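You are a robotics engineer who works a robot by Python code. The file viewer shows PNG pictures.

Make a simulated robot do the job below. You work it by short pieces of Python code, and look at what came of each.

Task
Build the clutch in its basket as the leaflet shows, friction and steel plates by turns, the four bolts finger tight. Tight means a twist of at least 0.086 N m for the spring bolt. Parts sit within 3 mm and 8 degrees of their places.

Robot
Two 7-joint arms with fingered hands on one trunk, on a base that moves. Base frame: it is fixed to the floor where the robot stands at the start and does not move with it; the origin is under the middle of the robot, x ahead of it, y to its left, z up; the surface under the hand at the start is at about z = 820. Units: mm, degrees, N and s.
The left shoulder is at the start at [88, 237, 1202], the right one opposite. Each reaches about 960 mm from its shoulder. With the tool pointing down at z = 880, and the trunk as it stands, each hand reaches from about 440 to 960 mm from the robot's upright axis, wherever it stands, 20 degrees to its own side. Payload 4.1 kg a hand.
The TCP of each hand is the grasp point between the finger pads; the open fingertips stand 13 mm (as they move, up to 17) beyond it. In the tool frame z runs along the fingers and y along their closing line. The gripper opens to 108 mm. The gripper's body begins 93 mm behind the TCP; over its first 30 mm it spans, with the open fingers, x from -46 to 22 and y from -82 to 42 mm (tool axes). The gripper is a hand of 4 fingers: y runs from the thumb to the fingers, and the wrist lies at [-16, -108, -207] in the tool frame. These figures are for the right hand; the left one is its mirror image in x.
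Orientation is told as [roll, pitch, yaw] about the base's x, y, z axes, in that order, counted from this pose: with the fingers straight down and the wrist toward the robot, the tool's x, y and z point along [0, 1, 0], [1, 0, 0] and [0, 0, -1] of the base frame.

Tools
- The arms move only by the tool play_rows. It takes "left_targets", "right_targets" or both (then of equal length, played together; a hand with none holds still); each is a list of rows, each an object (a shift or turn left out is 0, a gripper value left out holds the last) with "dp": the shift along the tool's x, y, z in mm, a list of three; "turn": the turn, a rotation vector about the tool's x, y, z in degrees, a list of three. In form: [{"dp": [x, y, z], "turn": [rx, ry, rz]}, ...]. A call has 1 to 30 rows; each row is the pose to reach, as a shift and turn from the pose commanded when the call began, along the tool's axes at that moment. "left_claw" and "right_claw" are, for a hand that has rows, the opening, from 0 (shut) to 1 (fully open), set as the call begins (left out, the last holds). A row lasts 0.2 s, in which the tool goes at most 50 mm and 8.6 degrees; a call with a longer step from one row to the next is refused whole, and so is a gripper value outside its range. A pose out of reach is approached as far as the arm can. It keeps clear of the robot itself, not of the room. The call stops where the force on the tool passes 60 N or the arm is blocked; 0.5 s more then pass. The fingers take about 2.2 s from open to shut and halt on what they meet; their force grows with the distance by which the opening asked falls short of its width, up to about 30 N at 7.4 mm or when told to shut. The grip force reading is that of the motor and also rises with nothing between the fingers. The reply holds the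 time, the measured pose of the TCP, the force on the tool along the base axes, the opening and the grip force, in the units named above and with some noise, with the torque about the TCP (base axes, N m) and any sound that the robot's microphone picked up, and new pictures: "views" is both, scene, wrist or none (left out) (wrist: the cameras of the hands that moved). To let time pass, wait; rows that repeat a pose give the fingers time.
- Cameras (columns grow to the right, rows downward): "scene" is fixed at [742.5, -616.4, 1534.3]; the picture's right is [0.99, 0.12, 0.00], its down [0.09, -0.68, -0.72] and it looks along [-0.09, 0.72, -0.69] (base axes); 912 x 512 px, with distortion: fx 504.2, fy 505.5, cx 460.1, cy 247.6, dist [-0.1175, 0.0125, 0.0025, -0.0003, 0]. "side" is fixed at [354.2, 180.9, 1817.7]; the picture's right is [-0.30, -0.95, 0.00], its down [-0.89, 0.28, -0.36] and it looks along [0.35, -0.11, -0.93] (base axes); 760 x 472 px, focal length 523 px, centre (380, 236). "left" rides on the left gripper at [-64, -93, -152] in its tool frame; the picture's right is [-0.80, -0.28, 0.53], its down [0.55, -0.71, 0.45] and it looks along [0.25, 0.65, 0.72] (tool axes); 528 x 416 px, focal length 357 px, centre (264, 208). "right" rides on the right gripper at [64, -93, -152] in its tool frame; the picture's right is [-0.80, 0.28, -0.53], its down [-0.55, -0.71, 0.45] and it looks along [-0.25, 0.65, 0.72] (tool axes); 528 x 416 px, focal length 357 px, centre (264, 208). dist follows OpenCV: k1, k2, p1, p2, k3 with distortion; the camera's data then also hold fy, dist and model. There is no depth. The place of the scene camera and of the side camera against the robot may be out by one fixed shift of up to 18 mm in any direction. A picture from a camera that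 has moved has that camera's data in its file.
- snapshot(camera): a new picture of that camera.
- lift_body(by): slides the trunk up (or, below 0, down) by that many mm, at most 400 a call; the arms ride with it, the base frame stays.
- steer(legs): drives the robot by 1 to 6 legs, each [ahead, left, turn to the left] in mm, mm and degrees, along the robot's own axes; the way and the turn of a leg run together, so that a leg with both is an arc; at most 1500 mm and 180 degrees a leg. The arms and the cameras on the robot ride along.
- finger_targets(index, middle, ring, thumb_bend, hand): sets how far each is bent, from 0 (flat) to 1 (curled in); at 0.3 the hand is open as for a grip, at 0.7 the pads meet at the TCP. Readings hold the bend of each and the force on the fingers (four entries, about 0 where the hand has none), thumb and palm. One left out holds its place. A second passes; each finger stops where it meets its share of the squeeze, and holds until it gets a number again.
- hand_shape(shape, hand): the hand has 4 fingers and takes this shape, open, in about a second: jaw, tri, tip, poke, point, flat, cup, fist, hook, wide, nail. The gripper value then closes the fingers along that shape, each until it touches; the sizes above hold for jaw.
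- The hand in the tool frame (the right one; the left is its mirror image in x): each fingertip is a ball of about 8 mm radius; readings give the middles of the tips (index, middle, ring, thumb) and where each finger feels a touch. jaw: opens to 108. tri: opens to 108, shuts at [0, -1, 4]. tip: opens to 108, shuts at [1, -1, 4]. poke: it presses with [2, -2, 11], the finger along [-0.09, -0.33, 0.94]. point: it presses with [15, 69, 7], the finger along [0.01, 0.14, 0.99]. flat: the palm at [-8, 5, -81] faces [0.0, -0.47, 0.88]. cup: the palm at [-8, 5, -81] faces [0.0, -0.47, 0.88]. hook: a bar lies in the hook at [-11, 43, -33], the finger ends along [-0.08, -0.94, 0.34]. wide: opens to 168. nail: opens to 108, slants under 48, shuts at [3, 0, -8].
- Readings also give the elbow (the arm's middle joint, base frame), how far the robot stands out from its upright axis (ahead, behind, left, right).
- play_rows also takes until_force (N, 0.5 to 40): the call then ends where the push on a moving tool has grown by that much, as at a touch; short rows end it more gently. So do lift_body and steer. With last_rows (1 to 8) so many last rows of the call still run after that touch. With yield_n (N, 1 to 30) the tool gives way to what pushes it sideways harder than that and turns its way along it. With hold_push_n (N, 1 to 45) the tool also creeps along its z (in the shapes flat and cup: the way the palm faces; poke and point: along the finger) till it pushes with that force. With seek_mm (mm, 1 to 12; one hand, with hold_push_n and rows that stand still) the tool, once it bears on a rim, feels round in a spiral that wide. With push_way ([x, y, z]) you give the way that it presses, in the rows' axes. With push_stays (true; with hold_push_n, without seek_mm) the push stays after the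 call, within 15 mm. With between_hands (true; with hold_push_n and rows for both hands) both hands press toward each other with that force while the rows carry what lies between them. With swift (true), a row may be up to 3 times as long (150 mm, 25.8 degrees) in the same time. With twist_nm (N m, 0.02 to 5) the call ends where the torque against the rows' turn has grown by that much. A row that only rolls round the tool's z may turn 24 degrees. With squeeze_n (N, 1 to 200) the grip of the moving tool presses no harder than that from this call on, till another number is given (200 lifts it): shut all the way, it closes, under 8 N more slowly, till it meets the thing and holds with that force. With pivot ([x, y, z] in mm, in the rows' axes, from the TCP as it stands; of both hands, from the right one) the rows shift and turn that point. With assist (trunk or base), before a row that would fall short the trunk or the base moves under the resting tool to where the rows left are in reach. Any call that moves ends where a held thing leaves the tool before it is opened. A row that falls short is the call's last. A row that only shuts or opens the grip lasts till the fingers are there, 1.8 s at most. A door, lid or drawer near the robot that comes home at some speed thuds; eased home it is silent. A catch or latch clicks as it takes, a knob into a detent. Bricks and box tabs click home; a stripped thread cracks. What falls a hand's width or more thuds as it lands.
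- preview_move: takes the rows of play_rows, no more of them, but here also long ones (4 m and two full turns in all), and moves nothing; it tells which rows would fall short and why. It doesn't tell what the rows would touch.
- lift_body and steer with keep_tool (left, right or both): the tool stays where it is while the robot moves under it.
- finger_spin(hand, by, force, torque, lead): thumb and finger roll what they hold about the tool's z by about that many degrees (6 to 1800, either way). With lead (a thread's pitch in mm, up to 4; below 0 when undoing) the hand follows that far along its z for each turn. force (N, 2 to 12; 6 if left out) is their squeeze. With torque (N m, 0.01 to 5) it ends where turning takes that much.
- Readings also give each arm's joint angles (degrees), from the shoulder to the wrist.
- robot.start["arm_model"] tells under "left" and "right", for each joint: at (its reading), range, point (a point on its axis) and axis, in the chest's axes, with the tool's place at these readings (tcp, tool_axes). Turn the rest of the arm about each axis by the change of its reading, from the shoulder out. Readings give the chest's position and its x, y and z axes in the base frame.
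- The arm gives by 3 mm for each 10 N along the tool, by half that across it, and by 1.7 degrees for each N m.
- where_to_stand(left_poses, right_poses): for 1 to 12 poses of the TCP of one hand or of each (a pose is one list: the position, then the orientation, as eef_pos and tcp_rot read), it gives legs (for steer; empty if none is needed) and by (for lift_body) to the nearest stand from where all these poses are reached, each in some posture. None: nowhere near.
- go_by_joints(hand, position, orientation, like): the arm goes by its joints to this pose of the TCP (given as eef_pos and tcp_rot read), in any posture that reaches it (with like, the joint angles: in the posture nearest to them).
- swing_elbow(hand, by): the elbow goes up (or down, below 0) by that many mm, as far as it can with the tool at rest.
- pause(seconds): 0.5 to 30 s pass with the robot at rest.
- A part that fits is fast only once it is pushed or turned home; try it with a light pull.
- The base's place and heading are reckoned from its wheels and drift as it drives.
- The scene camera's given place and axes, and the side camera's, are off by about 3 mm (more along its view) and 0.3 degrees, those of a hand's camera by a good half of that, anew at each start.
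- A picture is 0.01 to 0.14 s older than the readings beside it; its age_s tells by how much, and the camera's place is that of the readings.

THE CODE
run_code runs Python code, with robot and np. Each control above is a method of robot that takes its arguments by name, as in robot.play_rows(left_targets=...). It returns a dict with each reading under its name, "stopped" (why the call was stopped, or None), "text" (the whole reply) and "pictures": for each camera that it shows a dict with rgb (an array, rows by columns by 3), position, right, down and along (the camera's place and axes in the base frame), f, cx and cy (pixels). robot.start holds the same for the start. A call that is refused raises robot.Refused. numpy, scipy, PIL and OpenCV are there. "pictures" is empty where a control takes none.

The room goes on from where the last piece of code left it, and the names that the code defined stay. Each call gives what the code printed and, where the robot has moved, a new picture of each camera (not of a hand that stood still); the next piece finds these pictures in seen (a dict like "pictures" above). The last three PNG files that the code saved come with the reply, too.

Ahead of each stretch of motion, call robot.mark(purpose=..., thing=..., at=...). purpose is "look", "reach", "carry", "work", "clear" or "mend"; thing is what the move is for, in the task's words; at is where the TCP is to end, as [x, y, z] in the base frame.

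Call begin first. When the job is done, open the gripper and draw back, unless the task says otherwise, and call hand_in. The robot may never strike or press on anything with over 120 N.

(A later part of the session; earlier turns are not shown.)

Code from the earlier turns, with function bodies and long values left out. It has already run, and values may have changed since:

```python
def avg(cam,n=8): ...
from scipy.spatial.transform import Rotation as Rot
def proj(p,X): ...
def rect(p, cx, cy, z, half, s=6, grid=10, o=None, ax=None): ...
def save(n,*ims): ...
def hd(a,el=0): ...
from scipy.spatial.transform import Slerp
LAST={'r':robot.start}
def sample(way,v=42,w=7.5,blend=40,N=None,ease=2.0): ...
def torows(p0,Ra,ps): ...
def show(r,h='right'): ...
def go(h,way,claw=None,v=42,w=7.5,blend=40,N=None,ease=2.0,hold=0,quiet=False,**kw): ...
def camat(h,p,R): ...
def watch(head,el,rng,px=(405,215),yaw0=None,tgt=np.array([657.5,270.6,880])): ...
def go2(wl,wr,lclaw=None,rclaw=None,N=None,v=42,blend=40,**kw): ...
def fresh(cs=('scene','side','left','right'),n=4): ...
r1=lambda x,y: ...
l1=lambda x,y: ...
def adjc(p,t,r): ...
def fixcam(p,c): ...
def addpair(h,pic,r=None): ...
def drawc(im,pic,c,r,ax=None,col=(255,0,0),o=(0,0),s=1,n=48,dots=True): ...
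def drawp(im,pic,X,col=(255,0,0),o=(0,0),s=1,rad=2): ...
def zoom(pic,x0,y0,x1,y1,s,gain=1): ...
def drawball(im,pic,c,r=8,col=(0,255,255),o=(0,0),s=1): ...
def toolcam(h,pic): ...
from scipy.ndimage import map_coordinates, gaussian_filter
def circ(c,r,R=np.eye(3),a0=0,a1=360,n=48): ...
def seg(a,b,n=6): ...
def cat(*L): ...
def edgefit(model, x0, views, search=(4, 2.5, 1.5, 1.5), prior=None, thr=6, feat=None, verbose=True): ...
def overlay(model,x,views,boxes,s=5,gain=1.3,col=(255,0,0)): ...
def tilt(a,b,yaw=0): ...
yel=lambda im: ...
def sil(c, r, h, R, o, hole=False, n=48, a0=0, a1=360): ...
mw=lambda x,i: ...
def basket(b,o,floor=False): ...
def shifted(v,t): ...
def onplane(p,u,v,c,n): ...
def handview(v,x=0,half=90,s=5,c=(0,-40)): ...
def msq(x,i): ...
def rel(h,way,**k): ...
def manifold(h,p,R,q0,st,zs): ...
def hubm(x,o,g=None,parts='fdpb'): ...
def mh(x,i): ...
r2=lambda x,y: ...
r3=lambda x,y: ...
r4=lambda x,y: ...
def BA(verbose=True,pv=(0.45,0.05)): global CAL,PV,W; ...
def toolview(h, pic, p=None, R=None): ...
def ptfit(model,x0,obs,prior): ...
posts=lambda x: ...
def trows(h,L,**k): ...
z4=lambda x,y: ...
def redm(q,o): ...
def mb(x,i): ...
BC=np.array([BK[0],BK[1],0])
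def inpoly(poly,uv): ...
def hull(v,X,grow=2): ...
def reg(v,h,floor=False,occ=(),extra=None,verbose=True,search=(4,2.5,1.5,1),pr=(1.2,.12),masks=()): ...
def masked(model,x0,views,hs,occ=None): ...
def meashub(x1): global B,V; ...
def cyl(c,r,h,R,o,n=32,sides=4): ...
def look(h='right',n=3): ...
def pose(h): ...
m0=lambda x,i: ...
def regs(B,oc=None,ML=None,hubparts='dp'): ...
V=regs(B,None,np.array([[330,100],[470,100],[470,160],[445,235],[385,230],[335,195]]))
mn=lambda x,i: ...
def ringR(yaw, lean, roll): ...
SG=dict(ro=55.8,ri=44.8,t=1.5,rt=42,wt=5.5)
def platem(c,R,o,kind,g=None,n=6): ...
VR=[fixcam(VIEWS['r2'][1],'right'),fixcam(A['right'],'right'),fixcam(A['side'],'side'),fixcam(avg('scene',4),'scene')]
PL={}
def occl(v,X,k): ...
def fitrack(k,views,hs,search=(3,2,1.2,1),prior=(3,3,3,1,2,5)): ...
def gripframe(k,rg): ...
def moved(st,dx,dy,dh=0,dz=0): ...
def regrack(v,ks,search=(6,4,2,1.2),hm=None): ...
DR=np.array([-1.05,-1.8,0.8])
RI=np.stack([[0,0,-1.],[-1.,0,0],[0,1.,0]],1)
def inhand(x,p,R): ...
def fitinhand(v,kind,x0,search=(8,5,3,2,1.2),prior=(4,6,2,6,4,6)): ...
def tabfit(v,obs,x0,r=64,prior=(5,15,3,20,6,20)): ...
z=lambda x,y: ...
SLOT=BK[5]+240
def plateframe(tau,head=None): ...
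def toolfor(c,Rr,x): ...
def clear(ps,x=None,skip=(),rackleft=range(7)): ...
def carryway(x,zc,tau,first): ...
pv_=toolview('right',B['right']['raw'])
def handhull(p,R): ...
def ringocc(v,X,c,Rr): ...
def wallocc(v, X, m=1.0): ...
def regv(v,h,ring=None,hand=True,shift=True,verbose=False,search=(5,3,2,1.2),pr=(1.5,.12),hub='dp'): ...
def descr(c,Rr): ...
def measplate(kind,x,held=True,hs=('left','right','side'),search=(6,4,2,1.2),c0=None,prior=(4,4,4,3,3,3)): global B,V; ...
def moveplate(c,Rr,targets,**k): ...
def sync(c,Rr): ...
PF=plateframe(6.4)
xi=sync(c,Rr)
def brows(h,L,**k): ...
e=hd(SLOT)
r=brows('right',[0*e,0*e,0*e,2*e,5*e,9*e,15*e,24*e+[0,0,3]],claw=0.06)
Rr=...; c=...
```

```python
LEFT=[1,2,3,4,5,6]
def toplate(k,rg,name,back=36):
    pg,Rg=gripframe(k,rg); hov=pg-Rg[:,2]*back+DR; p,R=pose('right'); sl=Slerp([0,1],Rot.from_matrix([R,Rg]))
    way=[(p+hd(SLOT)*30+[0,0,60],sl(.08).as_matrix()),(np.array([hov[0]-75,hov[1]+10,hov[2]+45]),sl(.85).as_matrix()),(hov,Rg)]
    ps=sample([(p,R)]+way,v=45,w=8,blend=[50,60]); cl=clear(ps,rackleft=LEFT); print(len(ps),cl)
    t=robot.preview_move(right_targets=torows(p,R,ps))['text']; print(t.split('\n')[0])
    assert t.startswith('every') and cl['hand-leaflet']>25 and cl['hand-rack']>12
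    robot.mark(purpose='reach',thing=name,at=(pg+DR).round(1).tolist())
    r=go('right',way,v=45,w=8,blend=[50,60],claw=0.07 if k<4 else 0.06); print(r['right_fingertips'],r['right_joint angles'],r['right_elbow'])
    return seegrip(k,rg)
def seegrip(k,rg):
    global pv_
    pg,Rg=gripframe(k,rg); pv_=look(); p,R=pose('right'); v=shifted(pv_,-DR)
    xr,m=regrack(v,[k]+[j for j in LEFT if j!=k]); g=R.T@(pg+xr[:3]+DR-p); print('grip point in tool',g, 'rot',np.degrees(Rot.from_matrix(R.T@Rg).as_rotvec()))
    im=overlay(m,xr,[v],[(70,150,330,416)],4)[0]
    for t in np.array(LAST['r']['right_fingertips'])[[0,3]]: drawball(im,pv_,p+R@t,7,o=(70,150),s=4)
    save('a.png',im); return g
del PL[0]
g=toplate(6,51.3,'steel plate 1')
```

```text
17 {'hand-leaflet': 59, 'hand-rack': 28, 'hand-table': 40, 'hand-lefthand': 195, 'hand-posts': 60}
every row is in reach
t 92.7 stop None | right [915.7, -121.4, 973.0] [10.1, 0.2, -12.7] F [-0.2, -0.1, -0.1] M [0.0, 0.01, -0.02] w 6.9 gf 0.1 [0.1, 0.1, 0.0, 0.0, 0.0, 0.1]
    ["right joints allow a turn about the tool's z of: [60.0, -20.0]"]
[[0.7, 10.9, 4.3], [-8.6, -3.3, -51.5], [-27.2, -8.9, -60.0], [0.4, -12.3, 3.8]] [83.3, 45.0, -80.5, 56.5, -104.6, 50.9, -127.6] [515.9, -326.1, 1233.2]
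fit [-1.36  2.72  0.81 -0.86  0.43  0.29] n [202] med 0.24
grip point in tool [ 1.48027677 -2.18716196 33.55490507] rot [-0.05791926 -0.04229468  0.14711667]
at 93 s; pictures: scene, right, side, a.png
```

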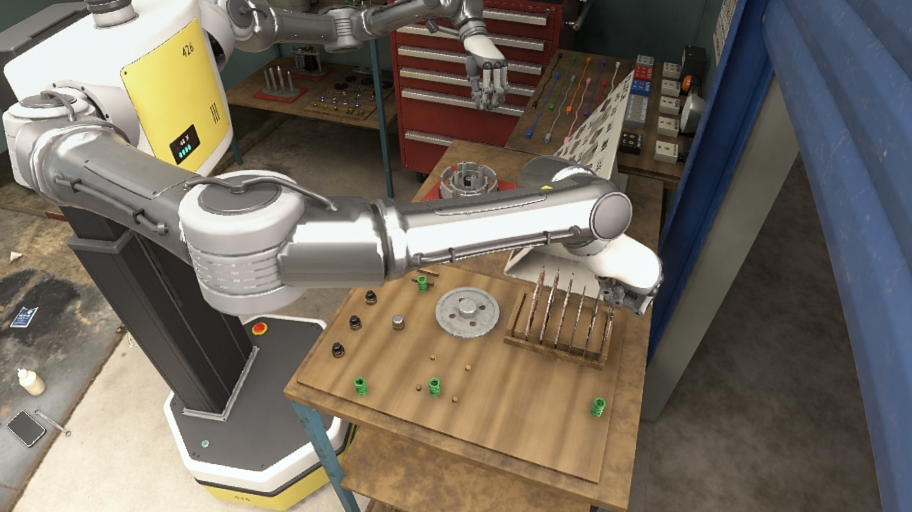

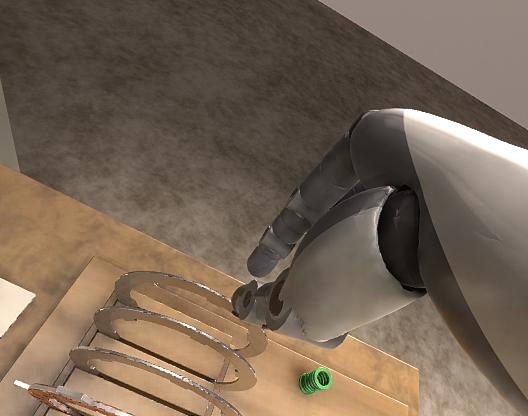

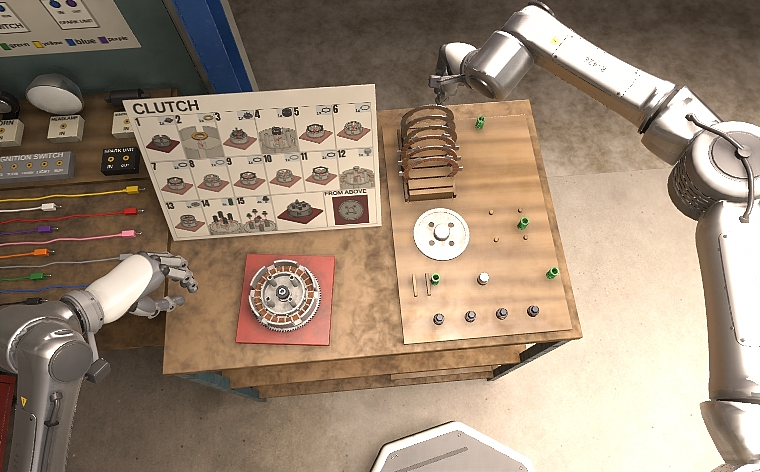

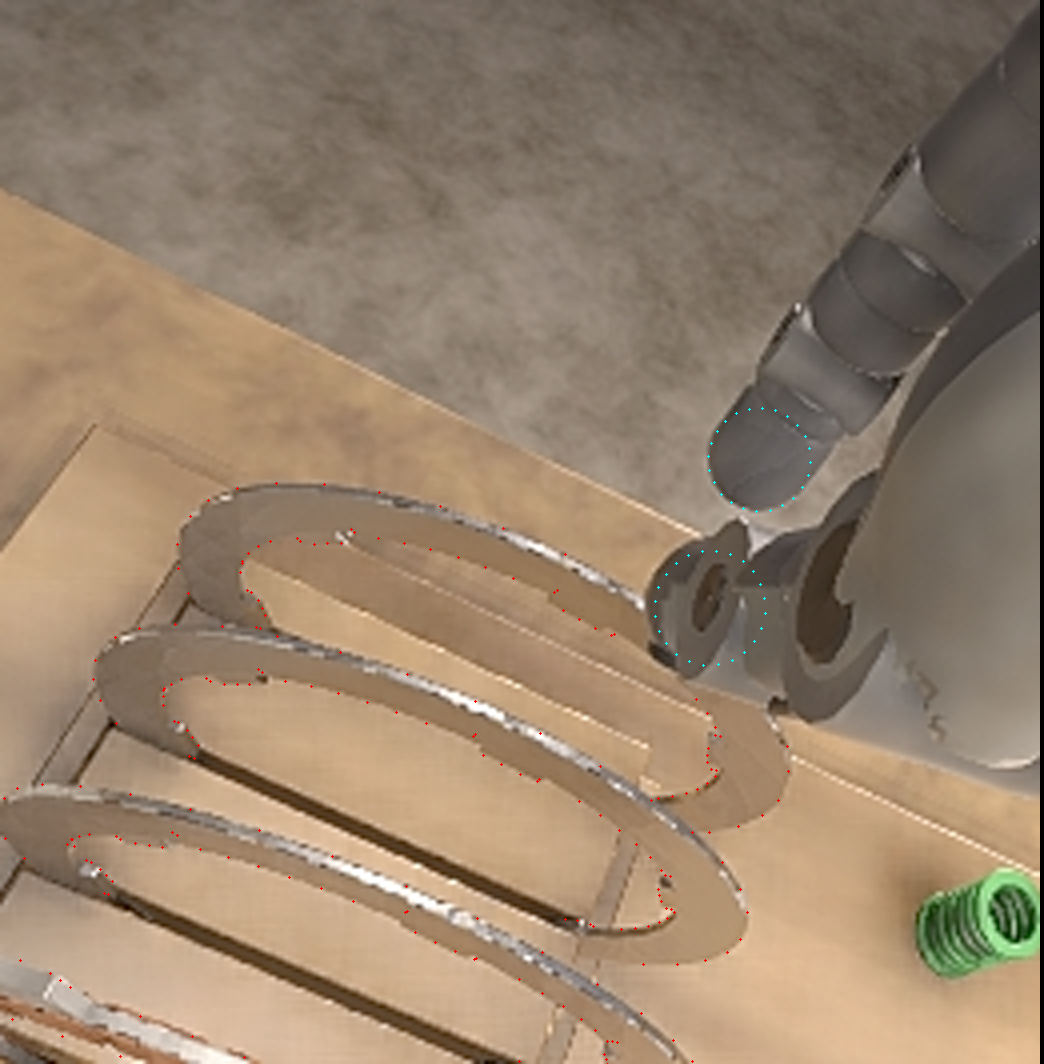

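```python
v=shifted(pv_,-DR); VS=[v,VR[0],VR[2],fixcam(avg('scene',3),'scene')]; hs=['right','right','side','scene']; ks=[4,5,6]
def ms(x,i):
    g=dict(ro=x[0],ri=x[1],t=1.5,rt=x[2],wt=x[3]); L=[]
    for j,k in enumerate(ks):
        y=x[4+6*j:10+6*j]; L.append(platem(y[:3],ringR(*y[3:]),VS[i]['position'],'S',g,n=8))
    X,T=cat(*L); return X-x[22+3*i:25+3*i],T
x0=np.r_[55.8,44.8,42,5.5,PL[4],PL[5],PL[6],[1.4,-2.3,-.8],np.zeros(9)]
n1=len(platem(PL[4][:3],np.eye(3),[0,0,0],'S',n=8)[0])
m=masked(ms,x0,VS,hs,lambda i,X,u:np.concatenate([occl(VS[i],X[j*n1:(j+1)*n1],k) for j,k in enumerate(ks)]))
xs=edgefit(m,x0,VS,search=(3,2,1.5,1.2,1),prior=[.5,.5,1,1]+[2,2,2,.5,1,4]*3+[2]*3+[.6]*9,thr=4,verbose=False)
print(xs[:4].round(2)); print(xs[4:22].reshape(3,6).round(2)); print(xs[22:].reshape(-1,3).round(2))
SG.update(ro=xs[0],ri=xs[1],rt=xs[2],wt=xs[3])
for j,k in enumerate(ks): PL[k]=xs[4+6*j:10+6*j].copy()
pg,Rg=gripframe(6,51.3); p,R=pose('right'); g=R.T@(pg-xs[22:25]+DR-p); print(g,np.degrees(Rot.from_matrix(R.T@Rg).as_rotvec()))
save('a.png',*overlay(m,xs,VS[:1],[(70,255,290,416)],7))
```

```text
[56.   44.75 41.93  4.79]
[[ 871.81  -95.41  883.78  -12.82   -0.18    7.33]
 [ 895.49 -100.72  883.49  -12.8    -0.05    7.22]
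 [ 918.97 -106.06  883.48  -12.71   -0.16    7.71]]
[[ 0.99 -2.66 -0.51]
 [ 0.06 -0.21 -0.02]
 [-0.32 -0.01 -0.02]
 [ 0.57  0.51  0.12]]
[ 3.44227143 -1.74203802 34.14425987] [-0.02126055 -2.40602001 -0.10197977]
at 93 s; pictures: a.png
```

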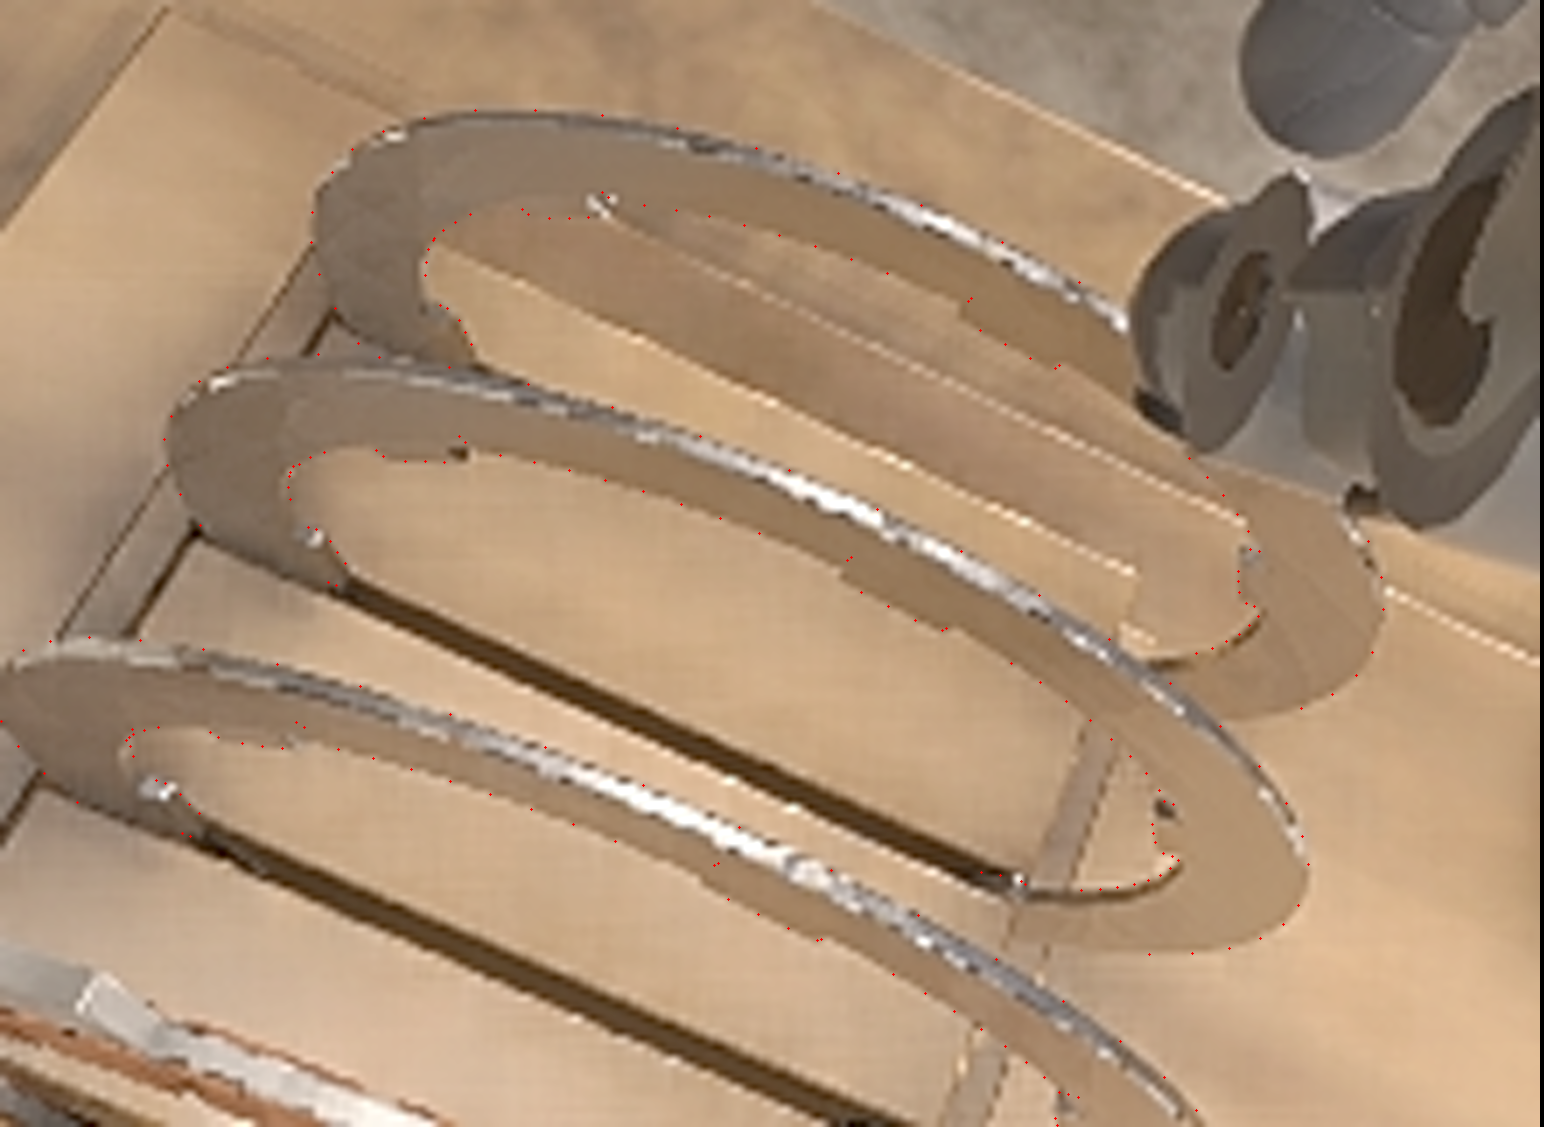

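```python
def descend(g,rot=(0,0,0),off=(1.0,-1.4,0)):
    d=np.array(g)-off; L=d[2]; rot=np.array(rot,float)
    zs=[.16,.4,.63,.82,.94,1]; rows=[[d[0]*min(1,(i+1)*.6),d[1]*min(1,(i+1)*.6),L*z_,*(rot*min(1,(i+1)*.4))] for i,z_ in enumerate(zs)]
    return trows('right',rows)
r=descend(g,(0,-2.4,0)); print(r['right_fingertips'])
g=seegrip(6,51.3)
```

```text
t 94.4 stop None | right [917.1, -114.9, 939.8] [7.8, 0.5, -12.8] F [0.0, -0.1, 0.1] M [0.02, 0.01, 0.0] w 6.9 gf 0.1 [0.1, 0.1, 0.0, 0.0, 0.0, 0.0]
    ["right joints allow a turn about the tool's z of: [60.0, -20.0]"]
[[0.7, 10.9, 4.3], [-8.6, -3.3, -51.5], [-27.2, -8.9, -60.0], [0.4, -12.3, 3.8]]
fit [-0.19  1.68  0.62 -0.02 -0.02  0.03] n [187] med 0.16
grip point in tool [ 0.92925336 -0.72749458  0.92154875] rot [-0.3484151  -0.12317941 -0.21599666]
at 94 s; pictures: scene, right, side, a.png
```

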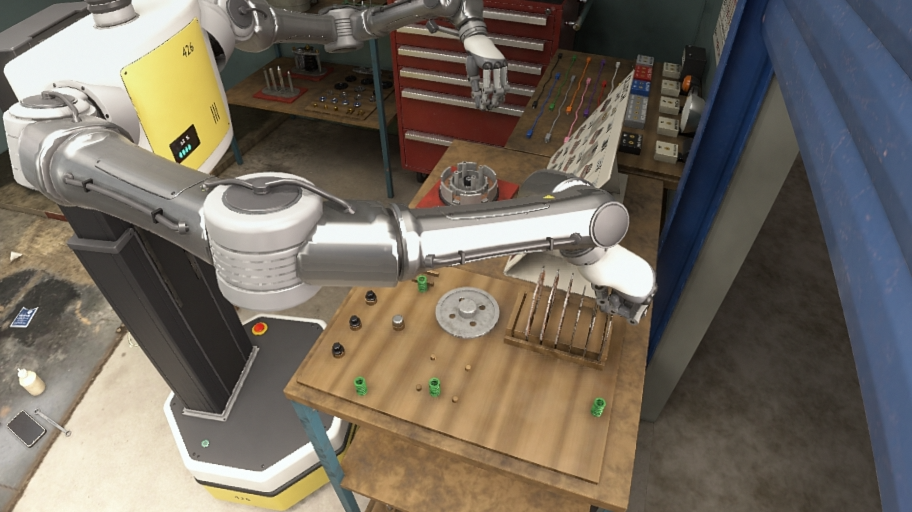

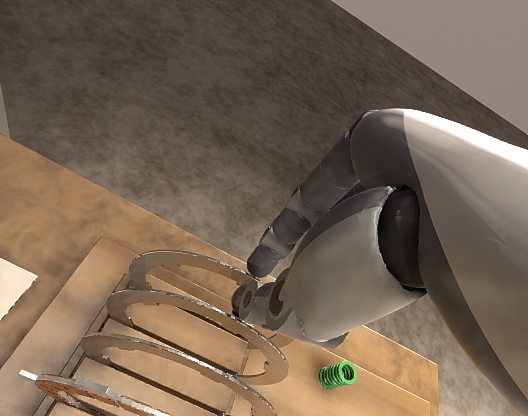

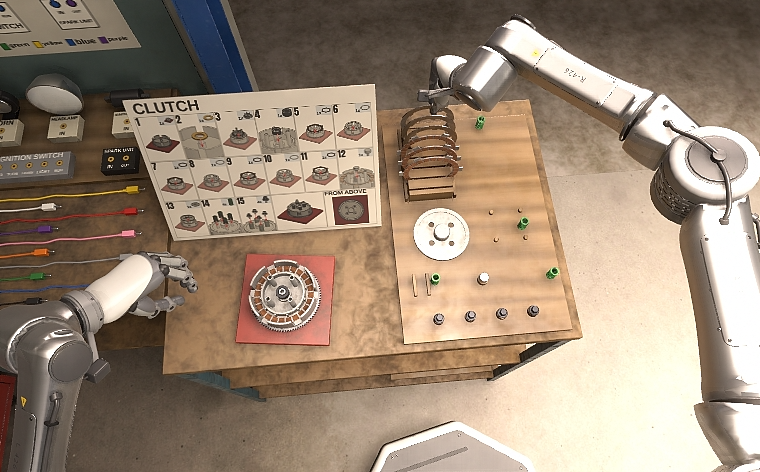

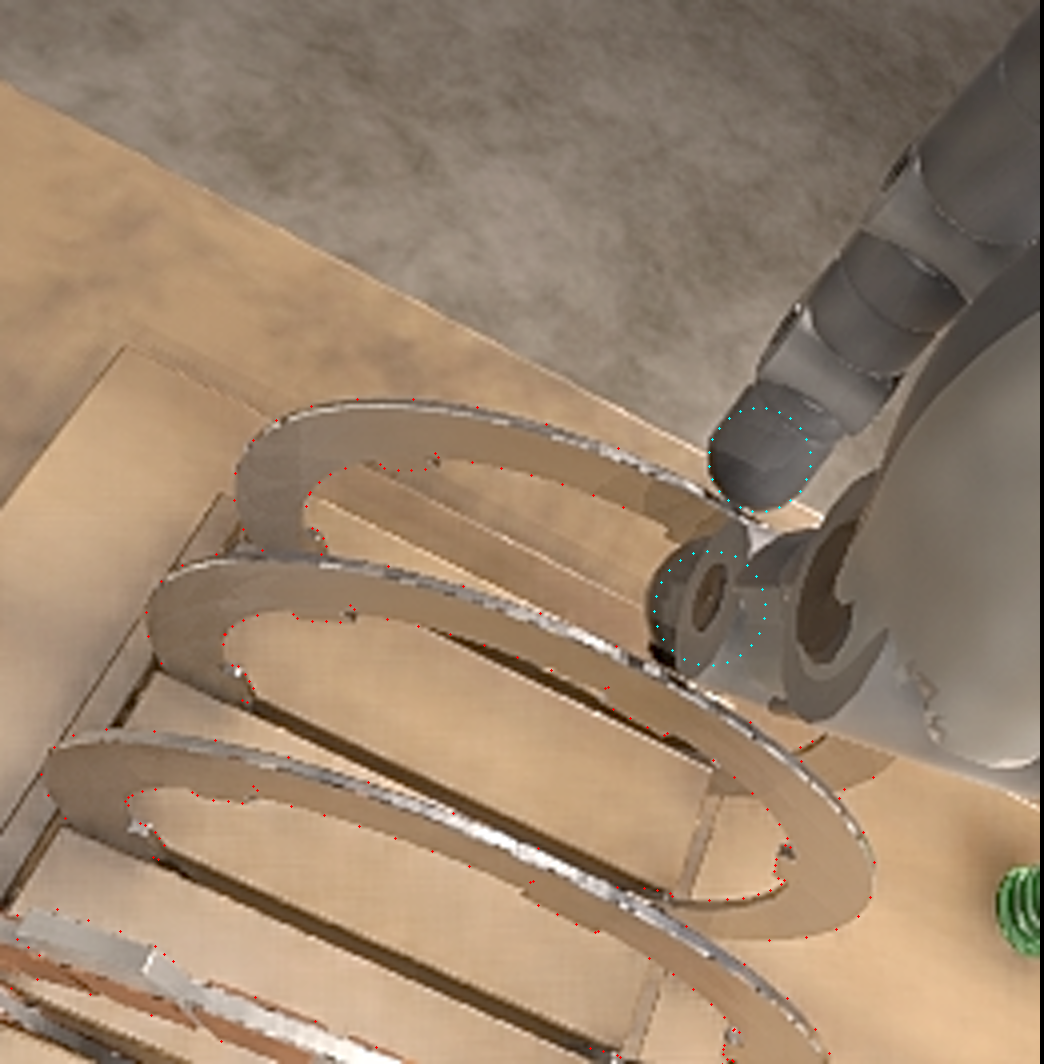

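```python
def pinchlift(k,g,name,lift,sq=24):
    global pv_,xi
    d=np.clip(np.array(g)-[1.0,-1.2,0],-1.2,1.2); d[0]=0
    r=trows('right',[d,d,d],claw=0,squeeze_n=sq); print(r['right_fingertips'])
    robot.mark(purpose='carry',thing=name,at=[635,212,880])
    p,R=pose('right'); zs=[3,10,20,32,45] if lift<60 else [3,10,21,36,58,84,106,lift-5,lift]
    r=brows('right',[[0,0,z_] for z_ in zs]); print(r['right_fingertips'])
    LEFT.remove(k); PL.pop(k)
    pv_=look()
    kind='F' if k<4 else 'S'; best=None; rg=(63 if kind=='F' else 55)
    for tx in (2,6,10):
        for ry in ((-7,-4,-1) if kind=='F' else (-2,1)):
            Rr=Rot.from_rotvec(np.radians([tx,ry,0])).as_matrix(); x0=np.r_[np.array([1,-1.2,3.7])+Rr@[0,0,rg-3.7],tx,ry,0]
            p,R=pose('right'); m0=lambda x,i:platem(*inhand(x,p,R),pv_['position'],kind,n=8); m=masked(m0,x0,[pv_],['right'])
            x=edgefit(m,x0,[pv_],search=(6,4,2,1.2),prior=(3,3,1.5,3,3,3),verbose=False); sc_=score(m,x,pv_)
            if best is None or sc_>best[0]: best=(sc_,x,m)
    xi=best[1]; print('in hand',xi.round(2),best[0]); save('a.png',*overlay(best[2],xi,[pv_],[(70,200,330,416)],4.5))
def score(m,x,v,i=0):
    X,T=m(x,i); u=proj(v,X); t=proj(v,X+T*.1)-u; t/=np.linalg.norm(t,axis=1)[:,None]; nn=np.stack([-t[:,1],t[:,0]],1); F=v['rgb'].astype(float)
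    f=lambda q:np.stack([map_coordinates(F[...,k],[q[:,1],q[:,0]],order=1,mode='nearest') for k in range(3)],-1)
    return np.minimum(np.linalg.norm(f(u+.8*nn)-f(u-.8*nn),axis=1),40).mean()
pinchlift(6,g,'steel plate 1',126)
```

```text
t 95.5 stop None | right [916.3, -114.2, 938.5] [7.8, 0.4, -12.9] F [0.8, 0.8, -0.2] M [0.01, -0.03, 0.0] w 0.0 gf 23.8 [23.0, 0.0, 0.0, 0.0, 22.8, 0.0]
    ["right joints allow a turn about the tool's z of: [60.0, -20.0]"]
[[2.8, 5.4, 3.7], [-8.9, -3.7, -56.1], [-26.1, -7.2, -64.2], [1.3, -5.6, 3.3]]
t 97.8 stop None | right [916.0, -115.4, 1066.7] [7.8, 0.5, -12.8] F [0.1, 0.5, -1.2] M [-0.03, -0.01, 0.02] w 0.0 gf 23.8 [22.8, 0.0, 0.0, 0.0, 22.7, 0.0]
    ["right joints allow a turn about the tool's z of: [60.0, -20.0]"]
[[1.6, 5.7, 3.5], [-9.4, -3.6, -63.5], [-27.2, -4.0, -70.8], [1.3, -5.6, 3.3]]
in hand [-2.18 -2.14 55.59  1.97 -2.09 -0.47] 29.761938165344855
at 98 s; pictures: scene, right, side, a.png
```

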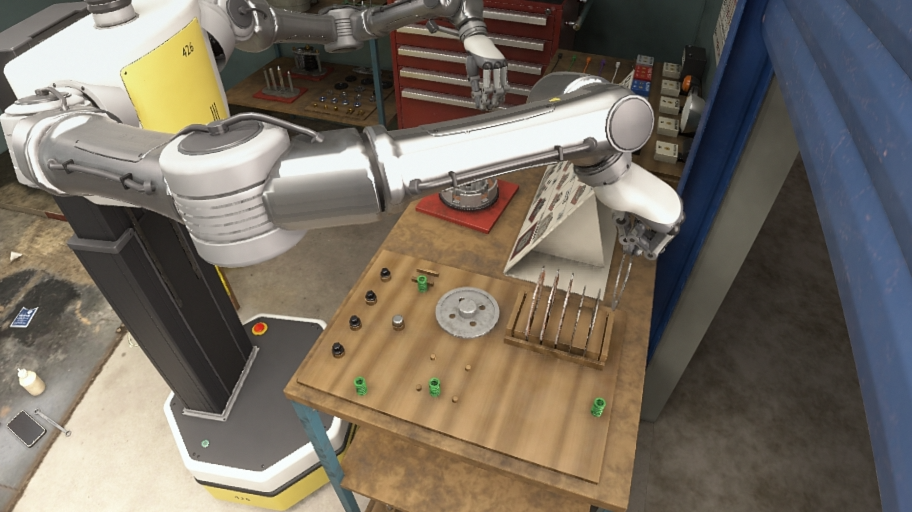

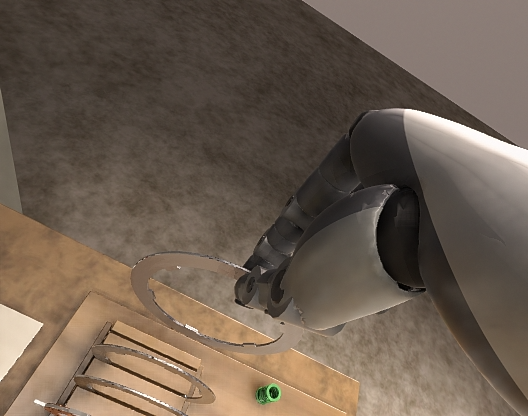

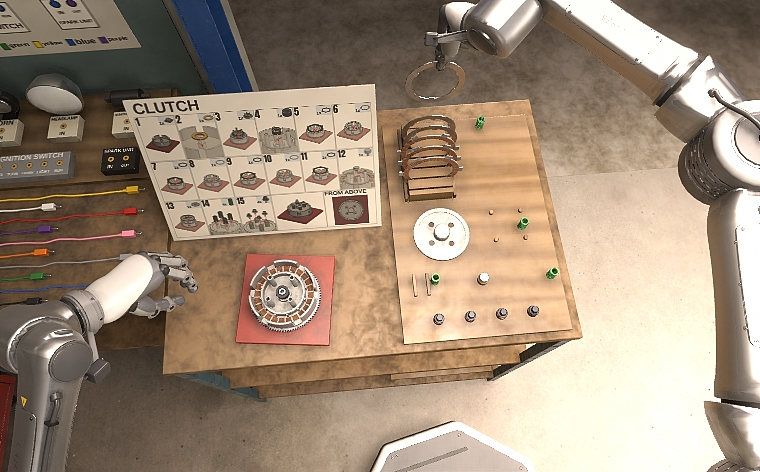

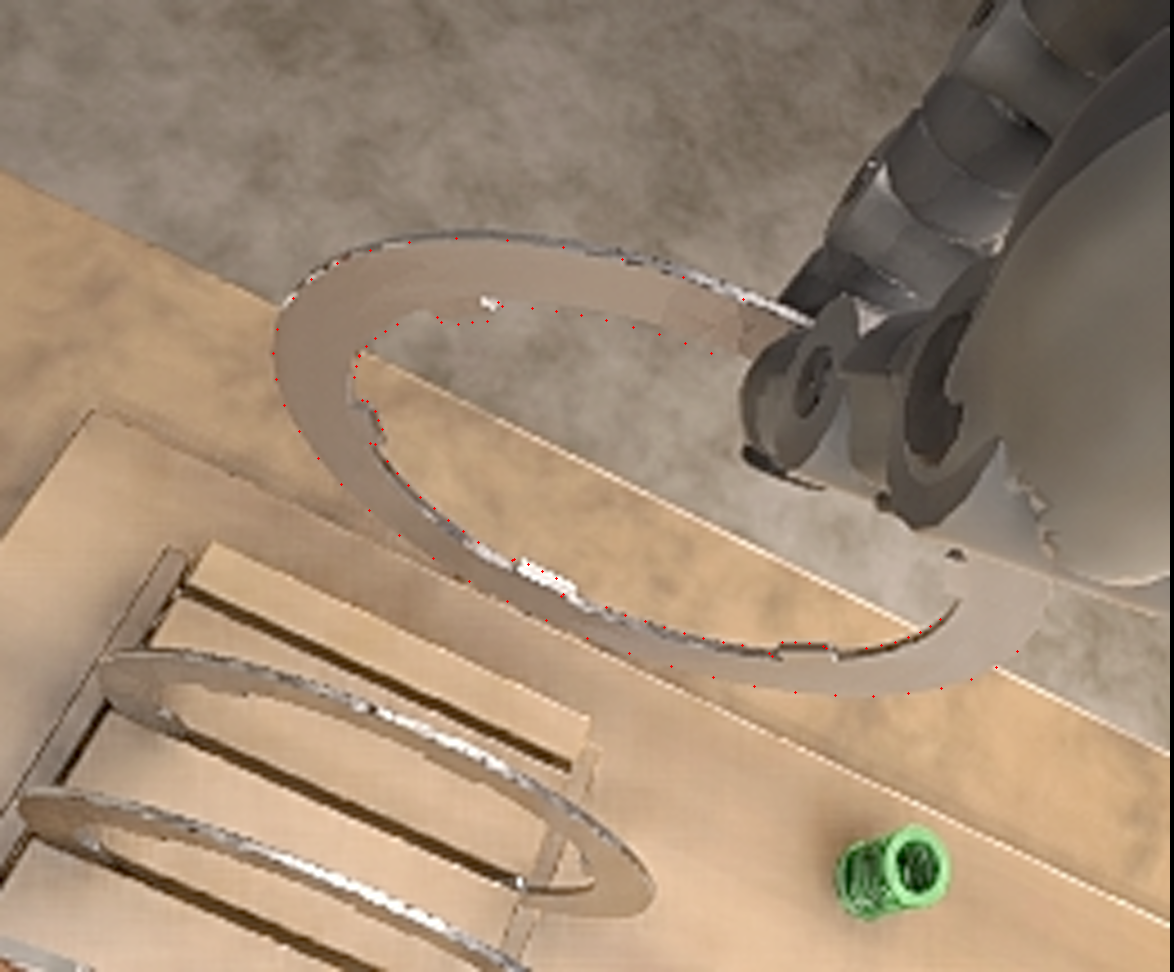

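```python
BIAS=np.array([0.,0,0])
def carry(kind,zc,tau,head,first):
    global c,Rr,xi
    PFk=plateframe(tau,head); pe,Re=toolfor(BC+DR*[1,1,0]+BIAS+[0,0,zc],PFk,xi); p,R=pose('right'); sl=Slerp([0,1],Rot.from_matrix([R,Re]))
    way=[(np.array(first,float),sl(.2 if first[2]>1040 else .12).as_matrix()),(np.array([640,40,pe[2]+65]),sl(.78).as_matrix()),(pe+[0,-4,36],Re),(pe,Re)]
    ps=sample([(p,R)]+way,v=38,w=7.5,blend=[50,70,24]); cl=clear(ps,xi,rackleft=LEFT); print(len(ps),cl)
    t=robot.preview_move(right_targets=torows(p,R,ps))['text']; print(t.split('\n')[0])
    assert t.startswith('every') and cl['ring-leaflet']>20 and cl['ring-rack']>4 and cl['ring-posts']>6
    r=go('right',way,v=38,w=7.5,blend=[50,70,24],hold=1); print(r['right_elbow'])
    global pv_
    pv_=look(); xi,_=fitinhand(pv_,kind,xi,search=(5,3,2,1.2),prior=(2,2,1,2,2,2))
    c,Rr=measplate(kind,xi,hs=('left','right')); xi=sync(c,Rr)
carry('S',897,12,251.3,[775,-125,1068])
```

```text
20 {'hand-leaflet': 101, 'hand-rack': 97, 'hand-table': 56, 'hand-lefthand': 152, 'hand-posts': 26, 'ring-leaflet': 59, 'ring-rack': 7, 'ring-table': 64, 'ring-lefthand': 73, 'ring-posts': 17}
every row is in reach
t 102.5 stop None | right [639.4, 216.3, 905.8] [0.6, 75.6, -110.4] F [0.7, 0.9, 0.1] M [-0.05, -0.02, -0.01] w 0.0 gf 24.2 [22.9, 0.0, 0.0, 0.0, 22.6, 0.1]
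    ["right joints allow a turn about the tool's z of: [240.0, -50.0]"]
[526.4, -267.4, 1119.0]
fit [-2.   -1.   55.13  1.61 -3.53 -0.56] n [90] med 0.2
reg [[1.7, -0.6, -0.7, -0.4, -0.0, -0.5], [-1.2, -2.3, -0.7, 0.3, 0.3, -0.1]]
fit [-1.83 -2.45  0.65 -0.46  0.1   0.06] n [119, 75] med 0.18
{'off': [0.23, -2.22, 892.31], 'head': np.float64(252.71), 'tau': np.float64(13.25), 'roll': np.float64(0.37)}
at 102 s; pictures: scene, right, side, a.png
```

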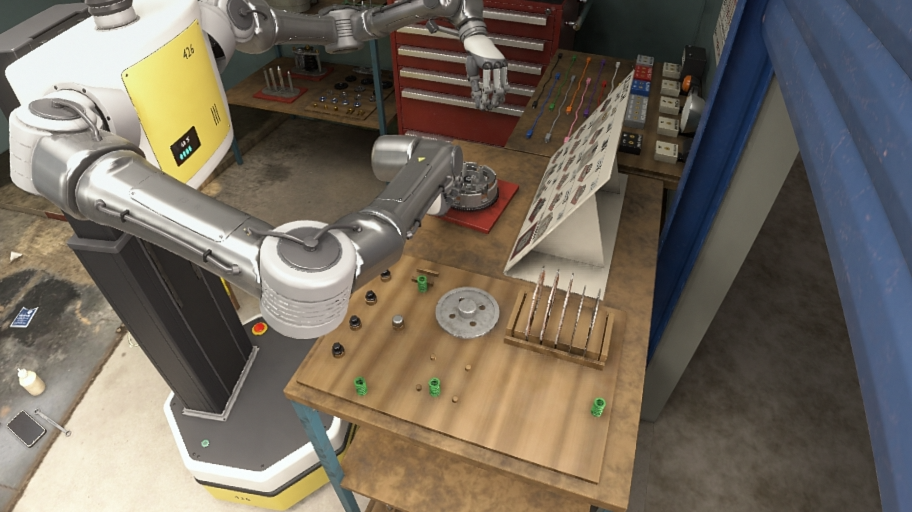

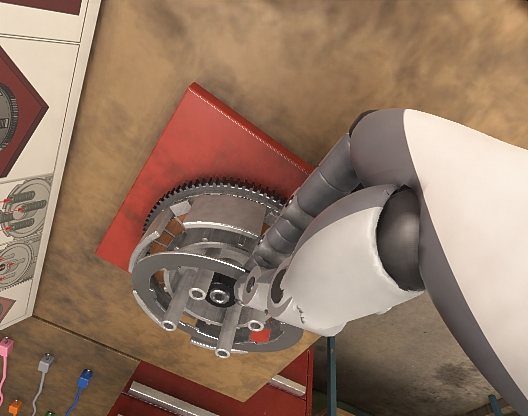

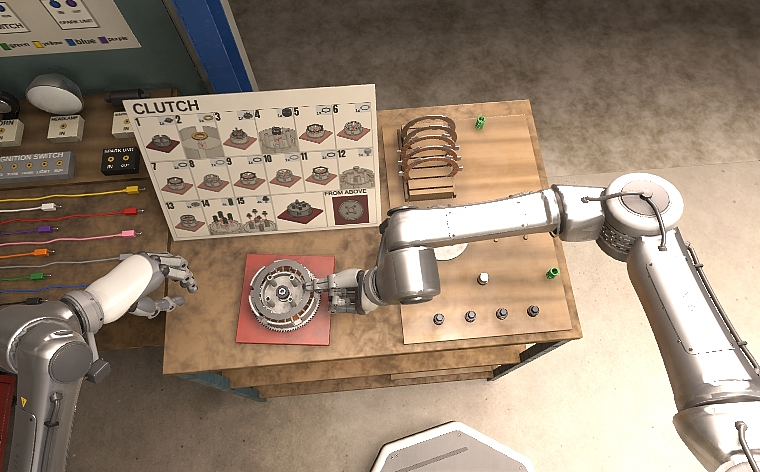

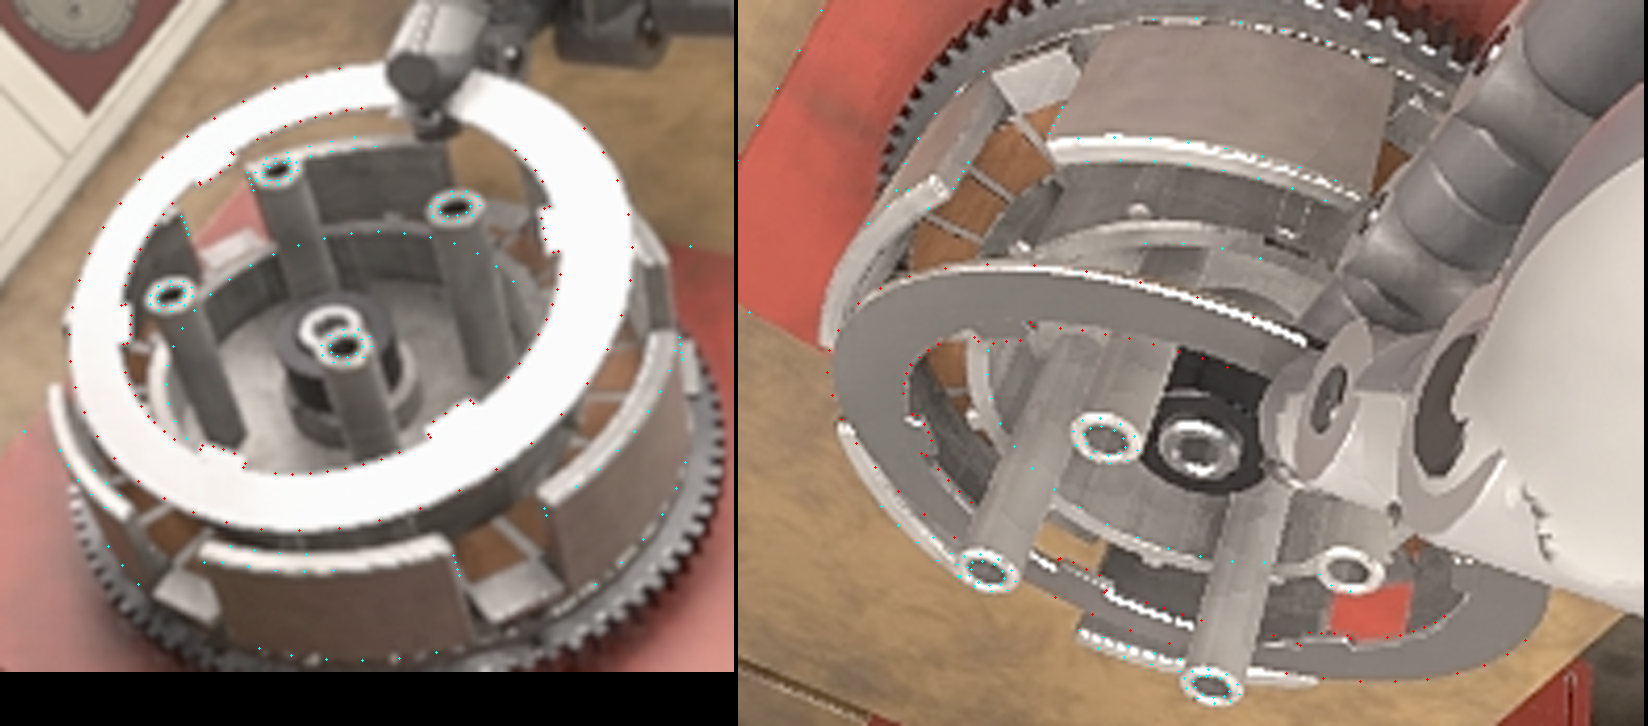

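```python
def fingerhead(tau):
    best=None
    for head in np.arange(247.5,254.5,.1):
        p,R=toolfor(BC+[0,0,873],plateframe(tau,head),xi); X=p+R@[1.8,12,-2]-BC; lat=X@hd(SLOT+90)
        if best is None or abs(lat)<best[0]: best=(abs(lat),head)
    return best[1]
fh=fingerhead(12); head=float(np.clip(fh,250,253)); print(fh)
PF=plateframe(12,head); e=hd(SLOT)
r=moveplate(c,Rr,[(BC+e*.3+[0,0,891],PF),(BC+e*.3+[0,0,873.3],PF)],v=4,blend=.5,ease=1,until_force=2.5)
c,Rr=measplate('S',xi,hs=('left','right'))
```

```text
249.3999999999999
t 104.2 stop None | right [635.4, 218.9, 886.0] [1.5, 77.1, -112.0] F [-0.2, -0.2, -0.2] M [-0.03, 0.01, 0.03] w 0.0 gf 23.8 [23.9, 0.1, 0.1, 0.0, 23.4, 0.0]
    ["right joints allow a turn about the tool's z of: [230.0, -40.0]"]
reg [[-0.1, -2.5, 1.0, -0.0, 0.0, -0.0], [-2.0, -0.5, -1.0, 0.1, 0.1, -0.0]]
fit [ 0.63  0.68  1.92  2.93 -1.65  0.36] n [91, 48] med 0.19
{'off': [-0.27, 0.04, 876.04], 'head': np.float64(250.33), 'tau': np.float64(8.47), 'roll': np.float64(0.67)}
at 104 s; pictures: scene, right, side, a.png
```

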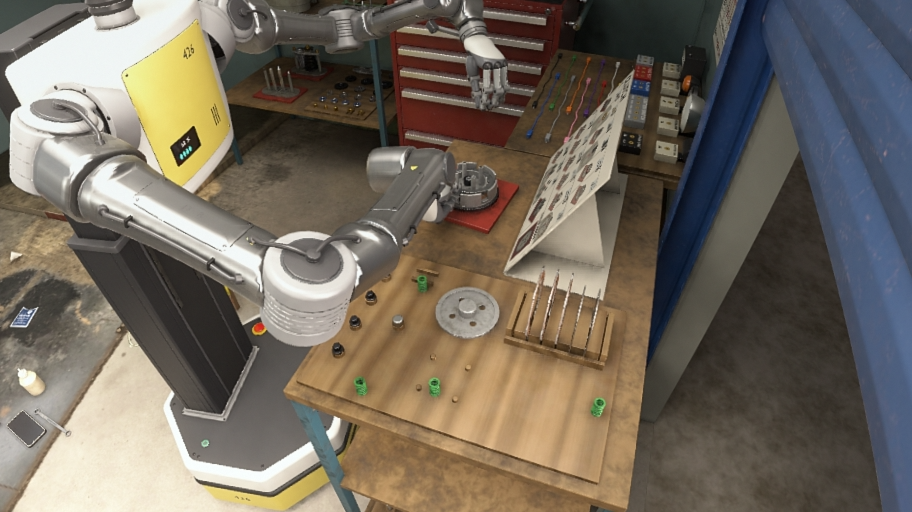

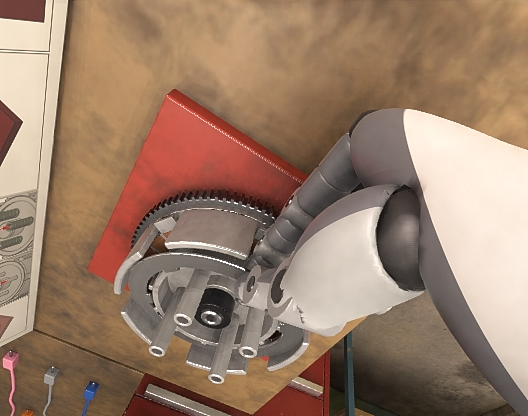

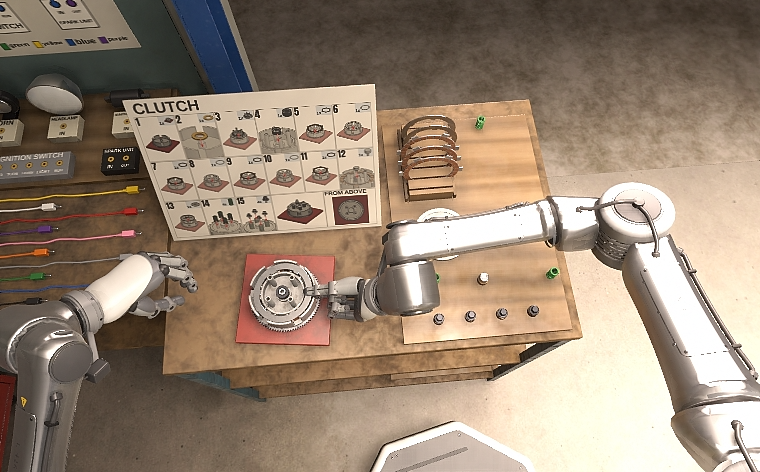

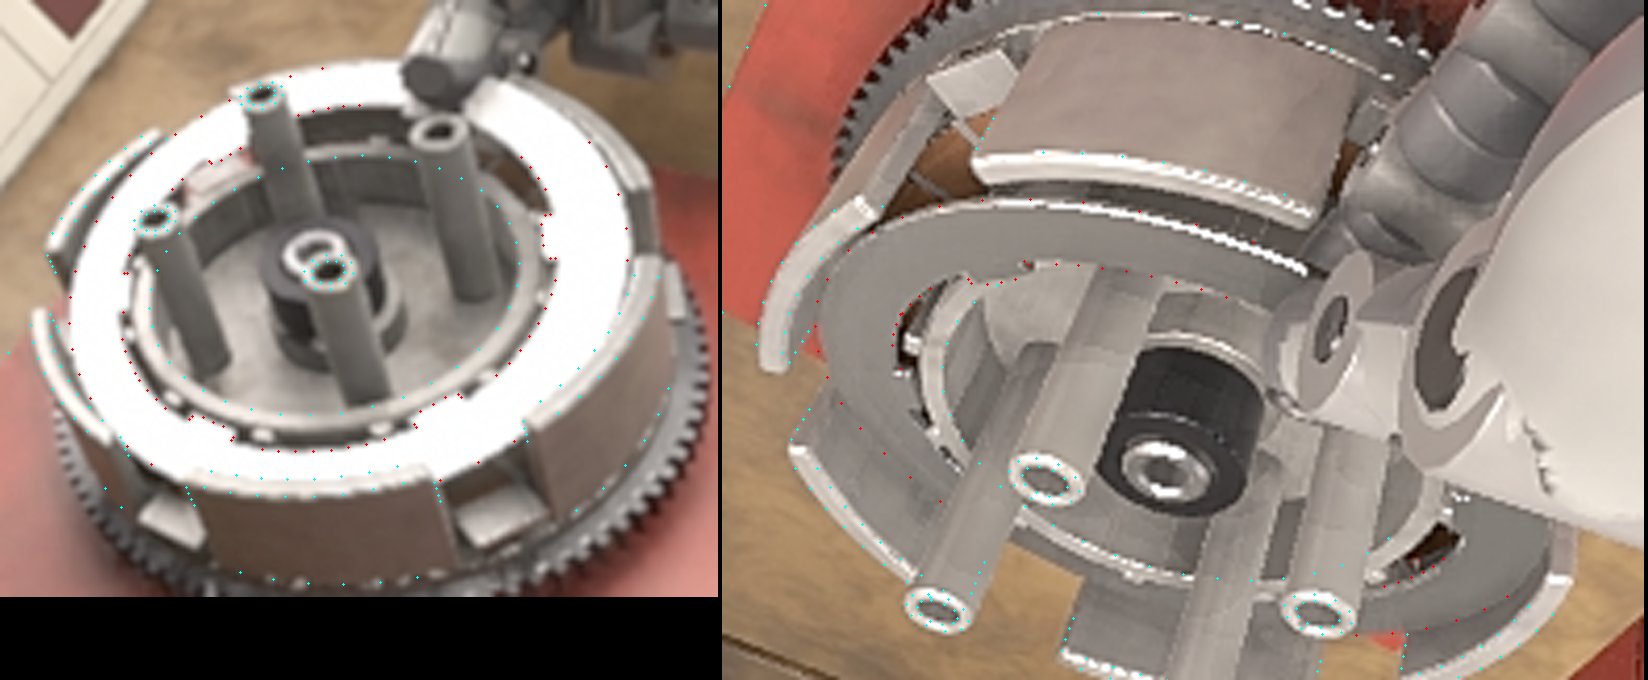

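```python
sv=fixcam(avg('side',4),'side')
ims=[rect(V[0],BC[0],BC[1],873,62,6.5,0),rect(V[1],BC[0],BC[1],873,62,6.5,0)]
save('a.png',*ims)
```

```text
at 104 s; pictures: a.png
```

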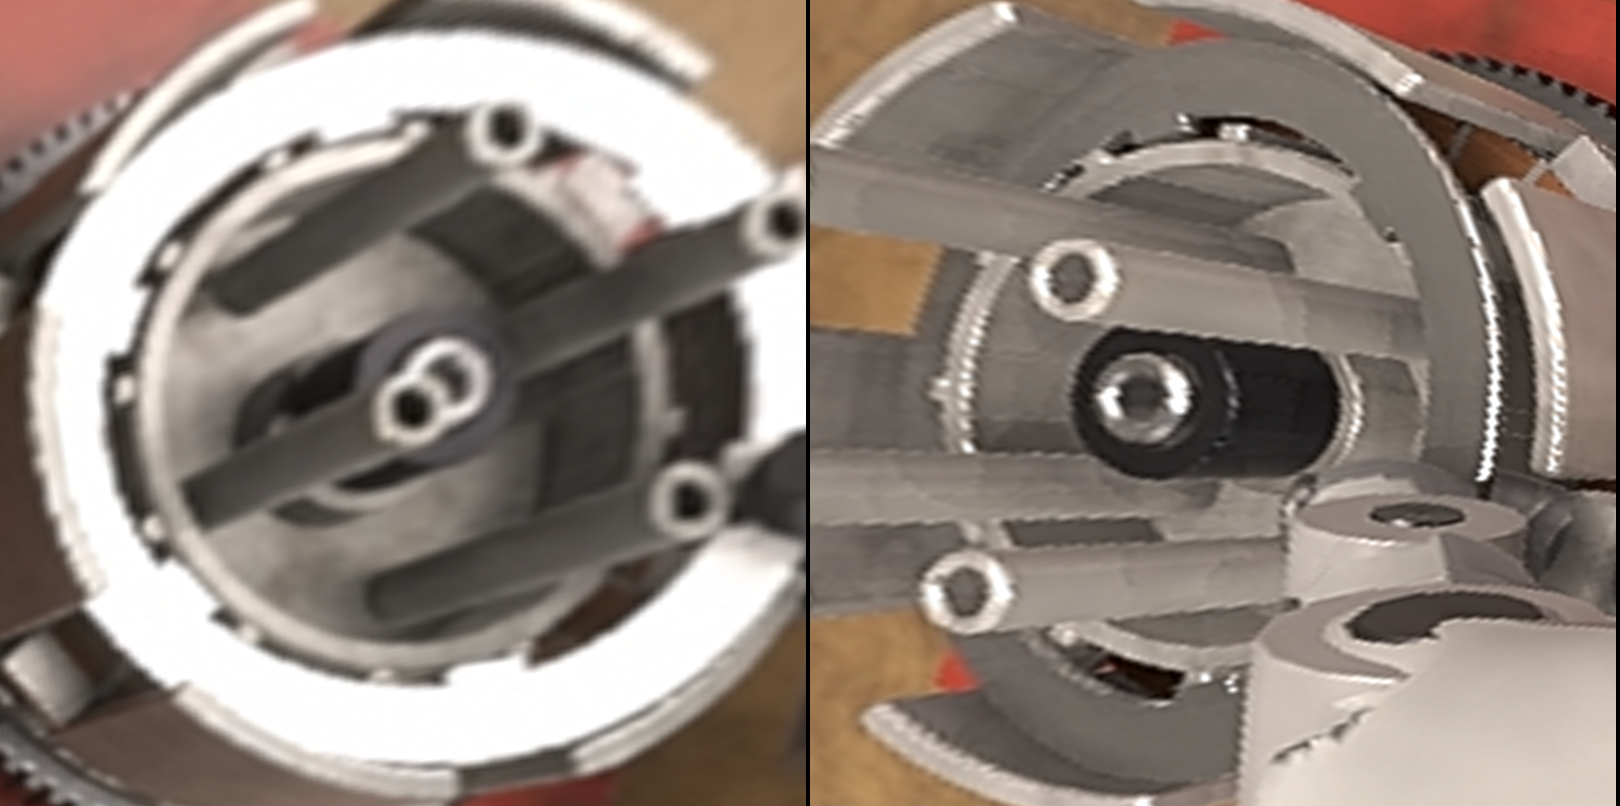

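```python
r=brows('right',[-e*.9+[.2,0,0],-e*.9+[.2,0,-.5]])
c,Rr=measplate('S',xi,hs=('left','right'))
```

```text
t 104.9 stop None | right [635.8, 219.1, 884.8] [1.5, 77.2, -112.0] F [0.0, 0.1, 0.3] M [-0.02, 0.01, 0.07] w 0.0 gf 23.6 [24.0, 0.1, 0.0, 0.1, 23.4, 0.0]
    ["right joints allow a turn about the tool's z of: [230.0, -40.0]"]
reg [[-0.3, -2.2, 1.3, -0.0, 0.1, 0.0], [-1.1, -0.4, -0.0, 0.0, 0.3, -0.1]]
fit [ 1.18  0.6   2.41  3.   -1.54  0.74] n [91, 46] med 0.18
{'off': [0.81, 0.2, 875.47], 'head': np.float64(250.75), 'tau': np.float64(8.37), 'roll': np.float64(0.63)}
at 105 s; pictures: scene, side, a.png
```

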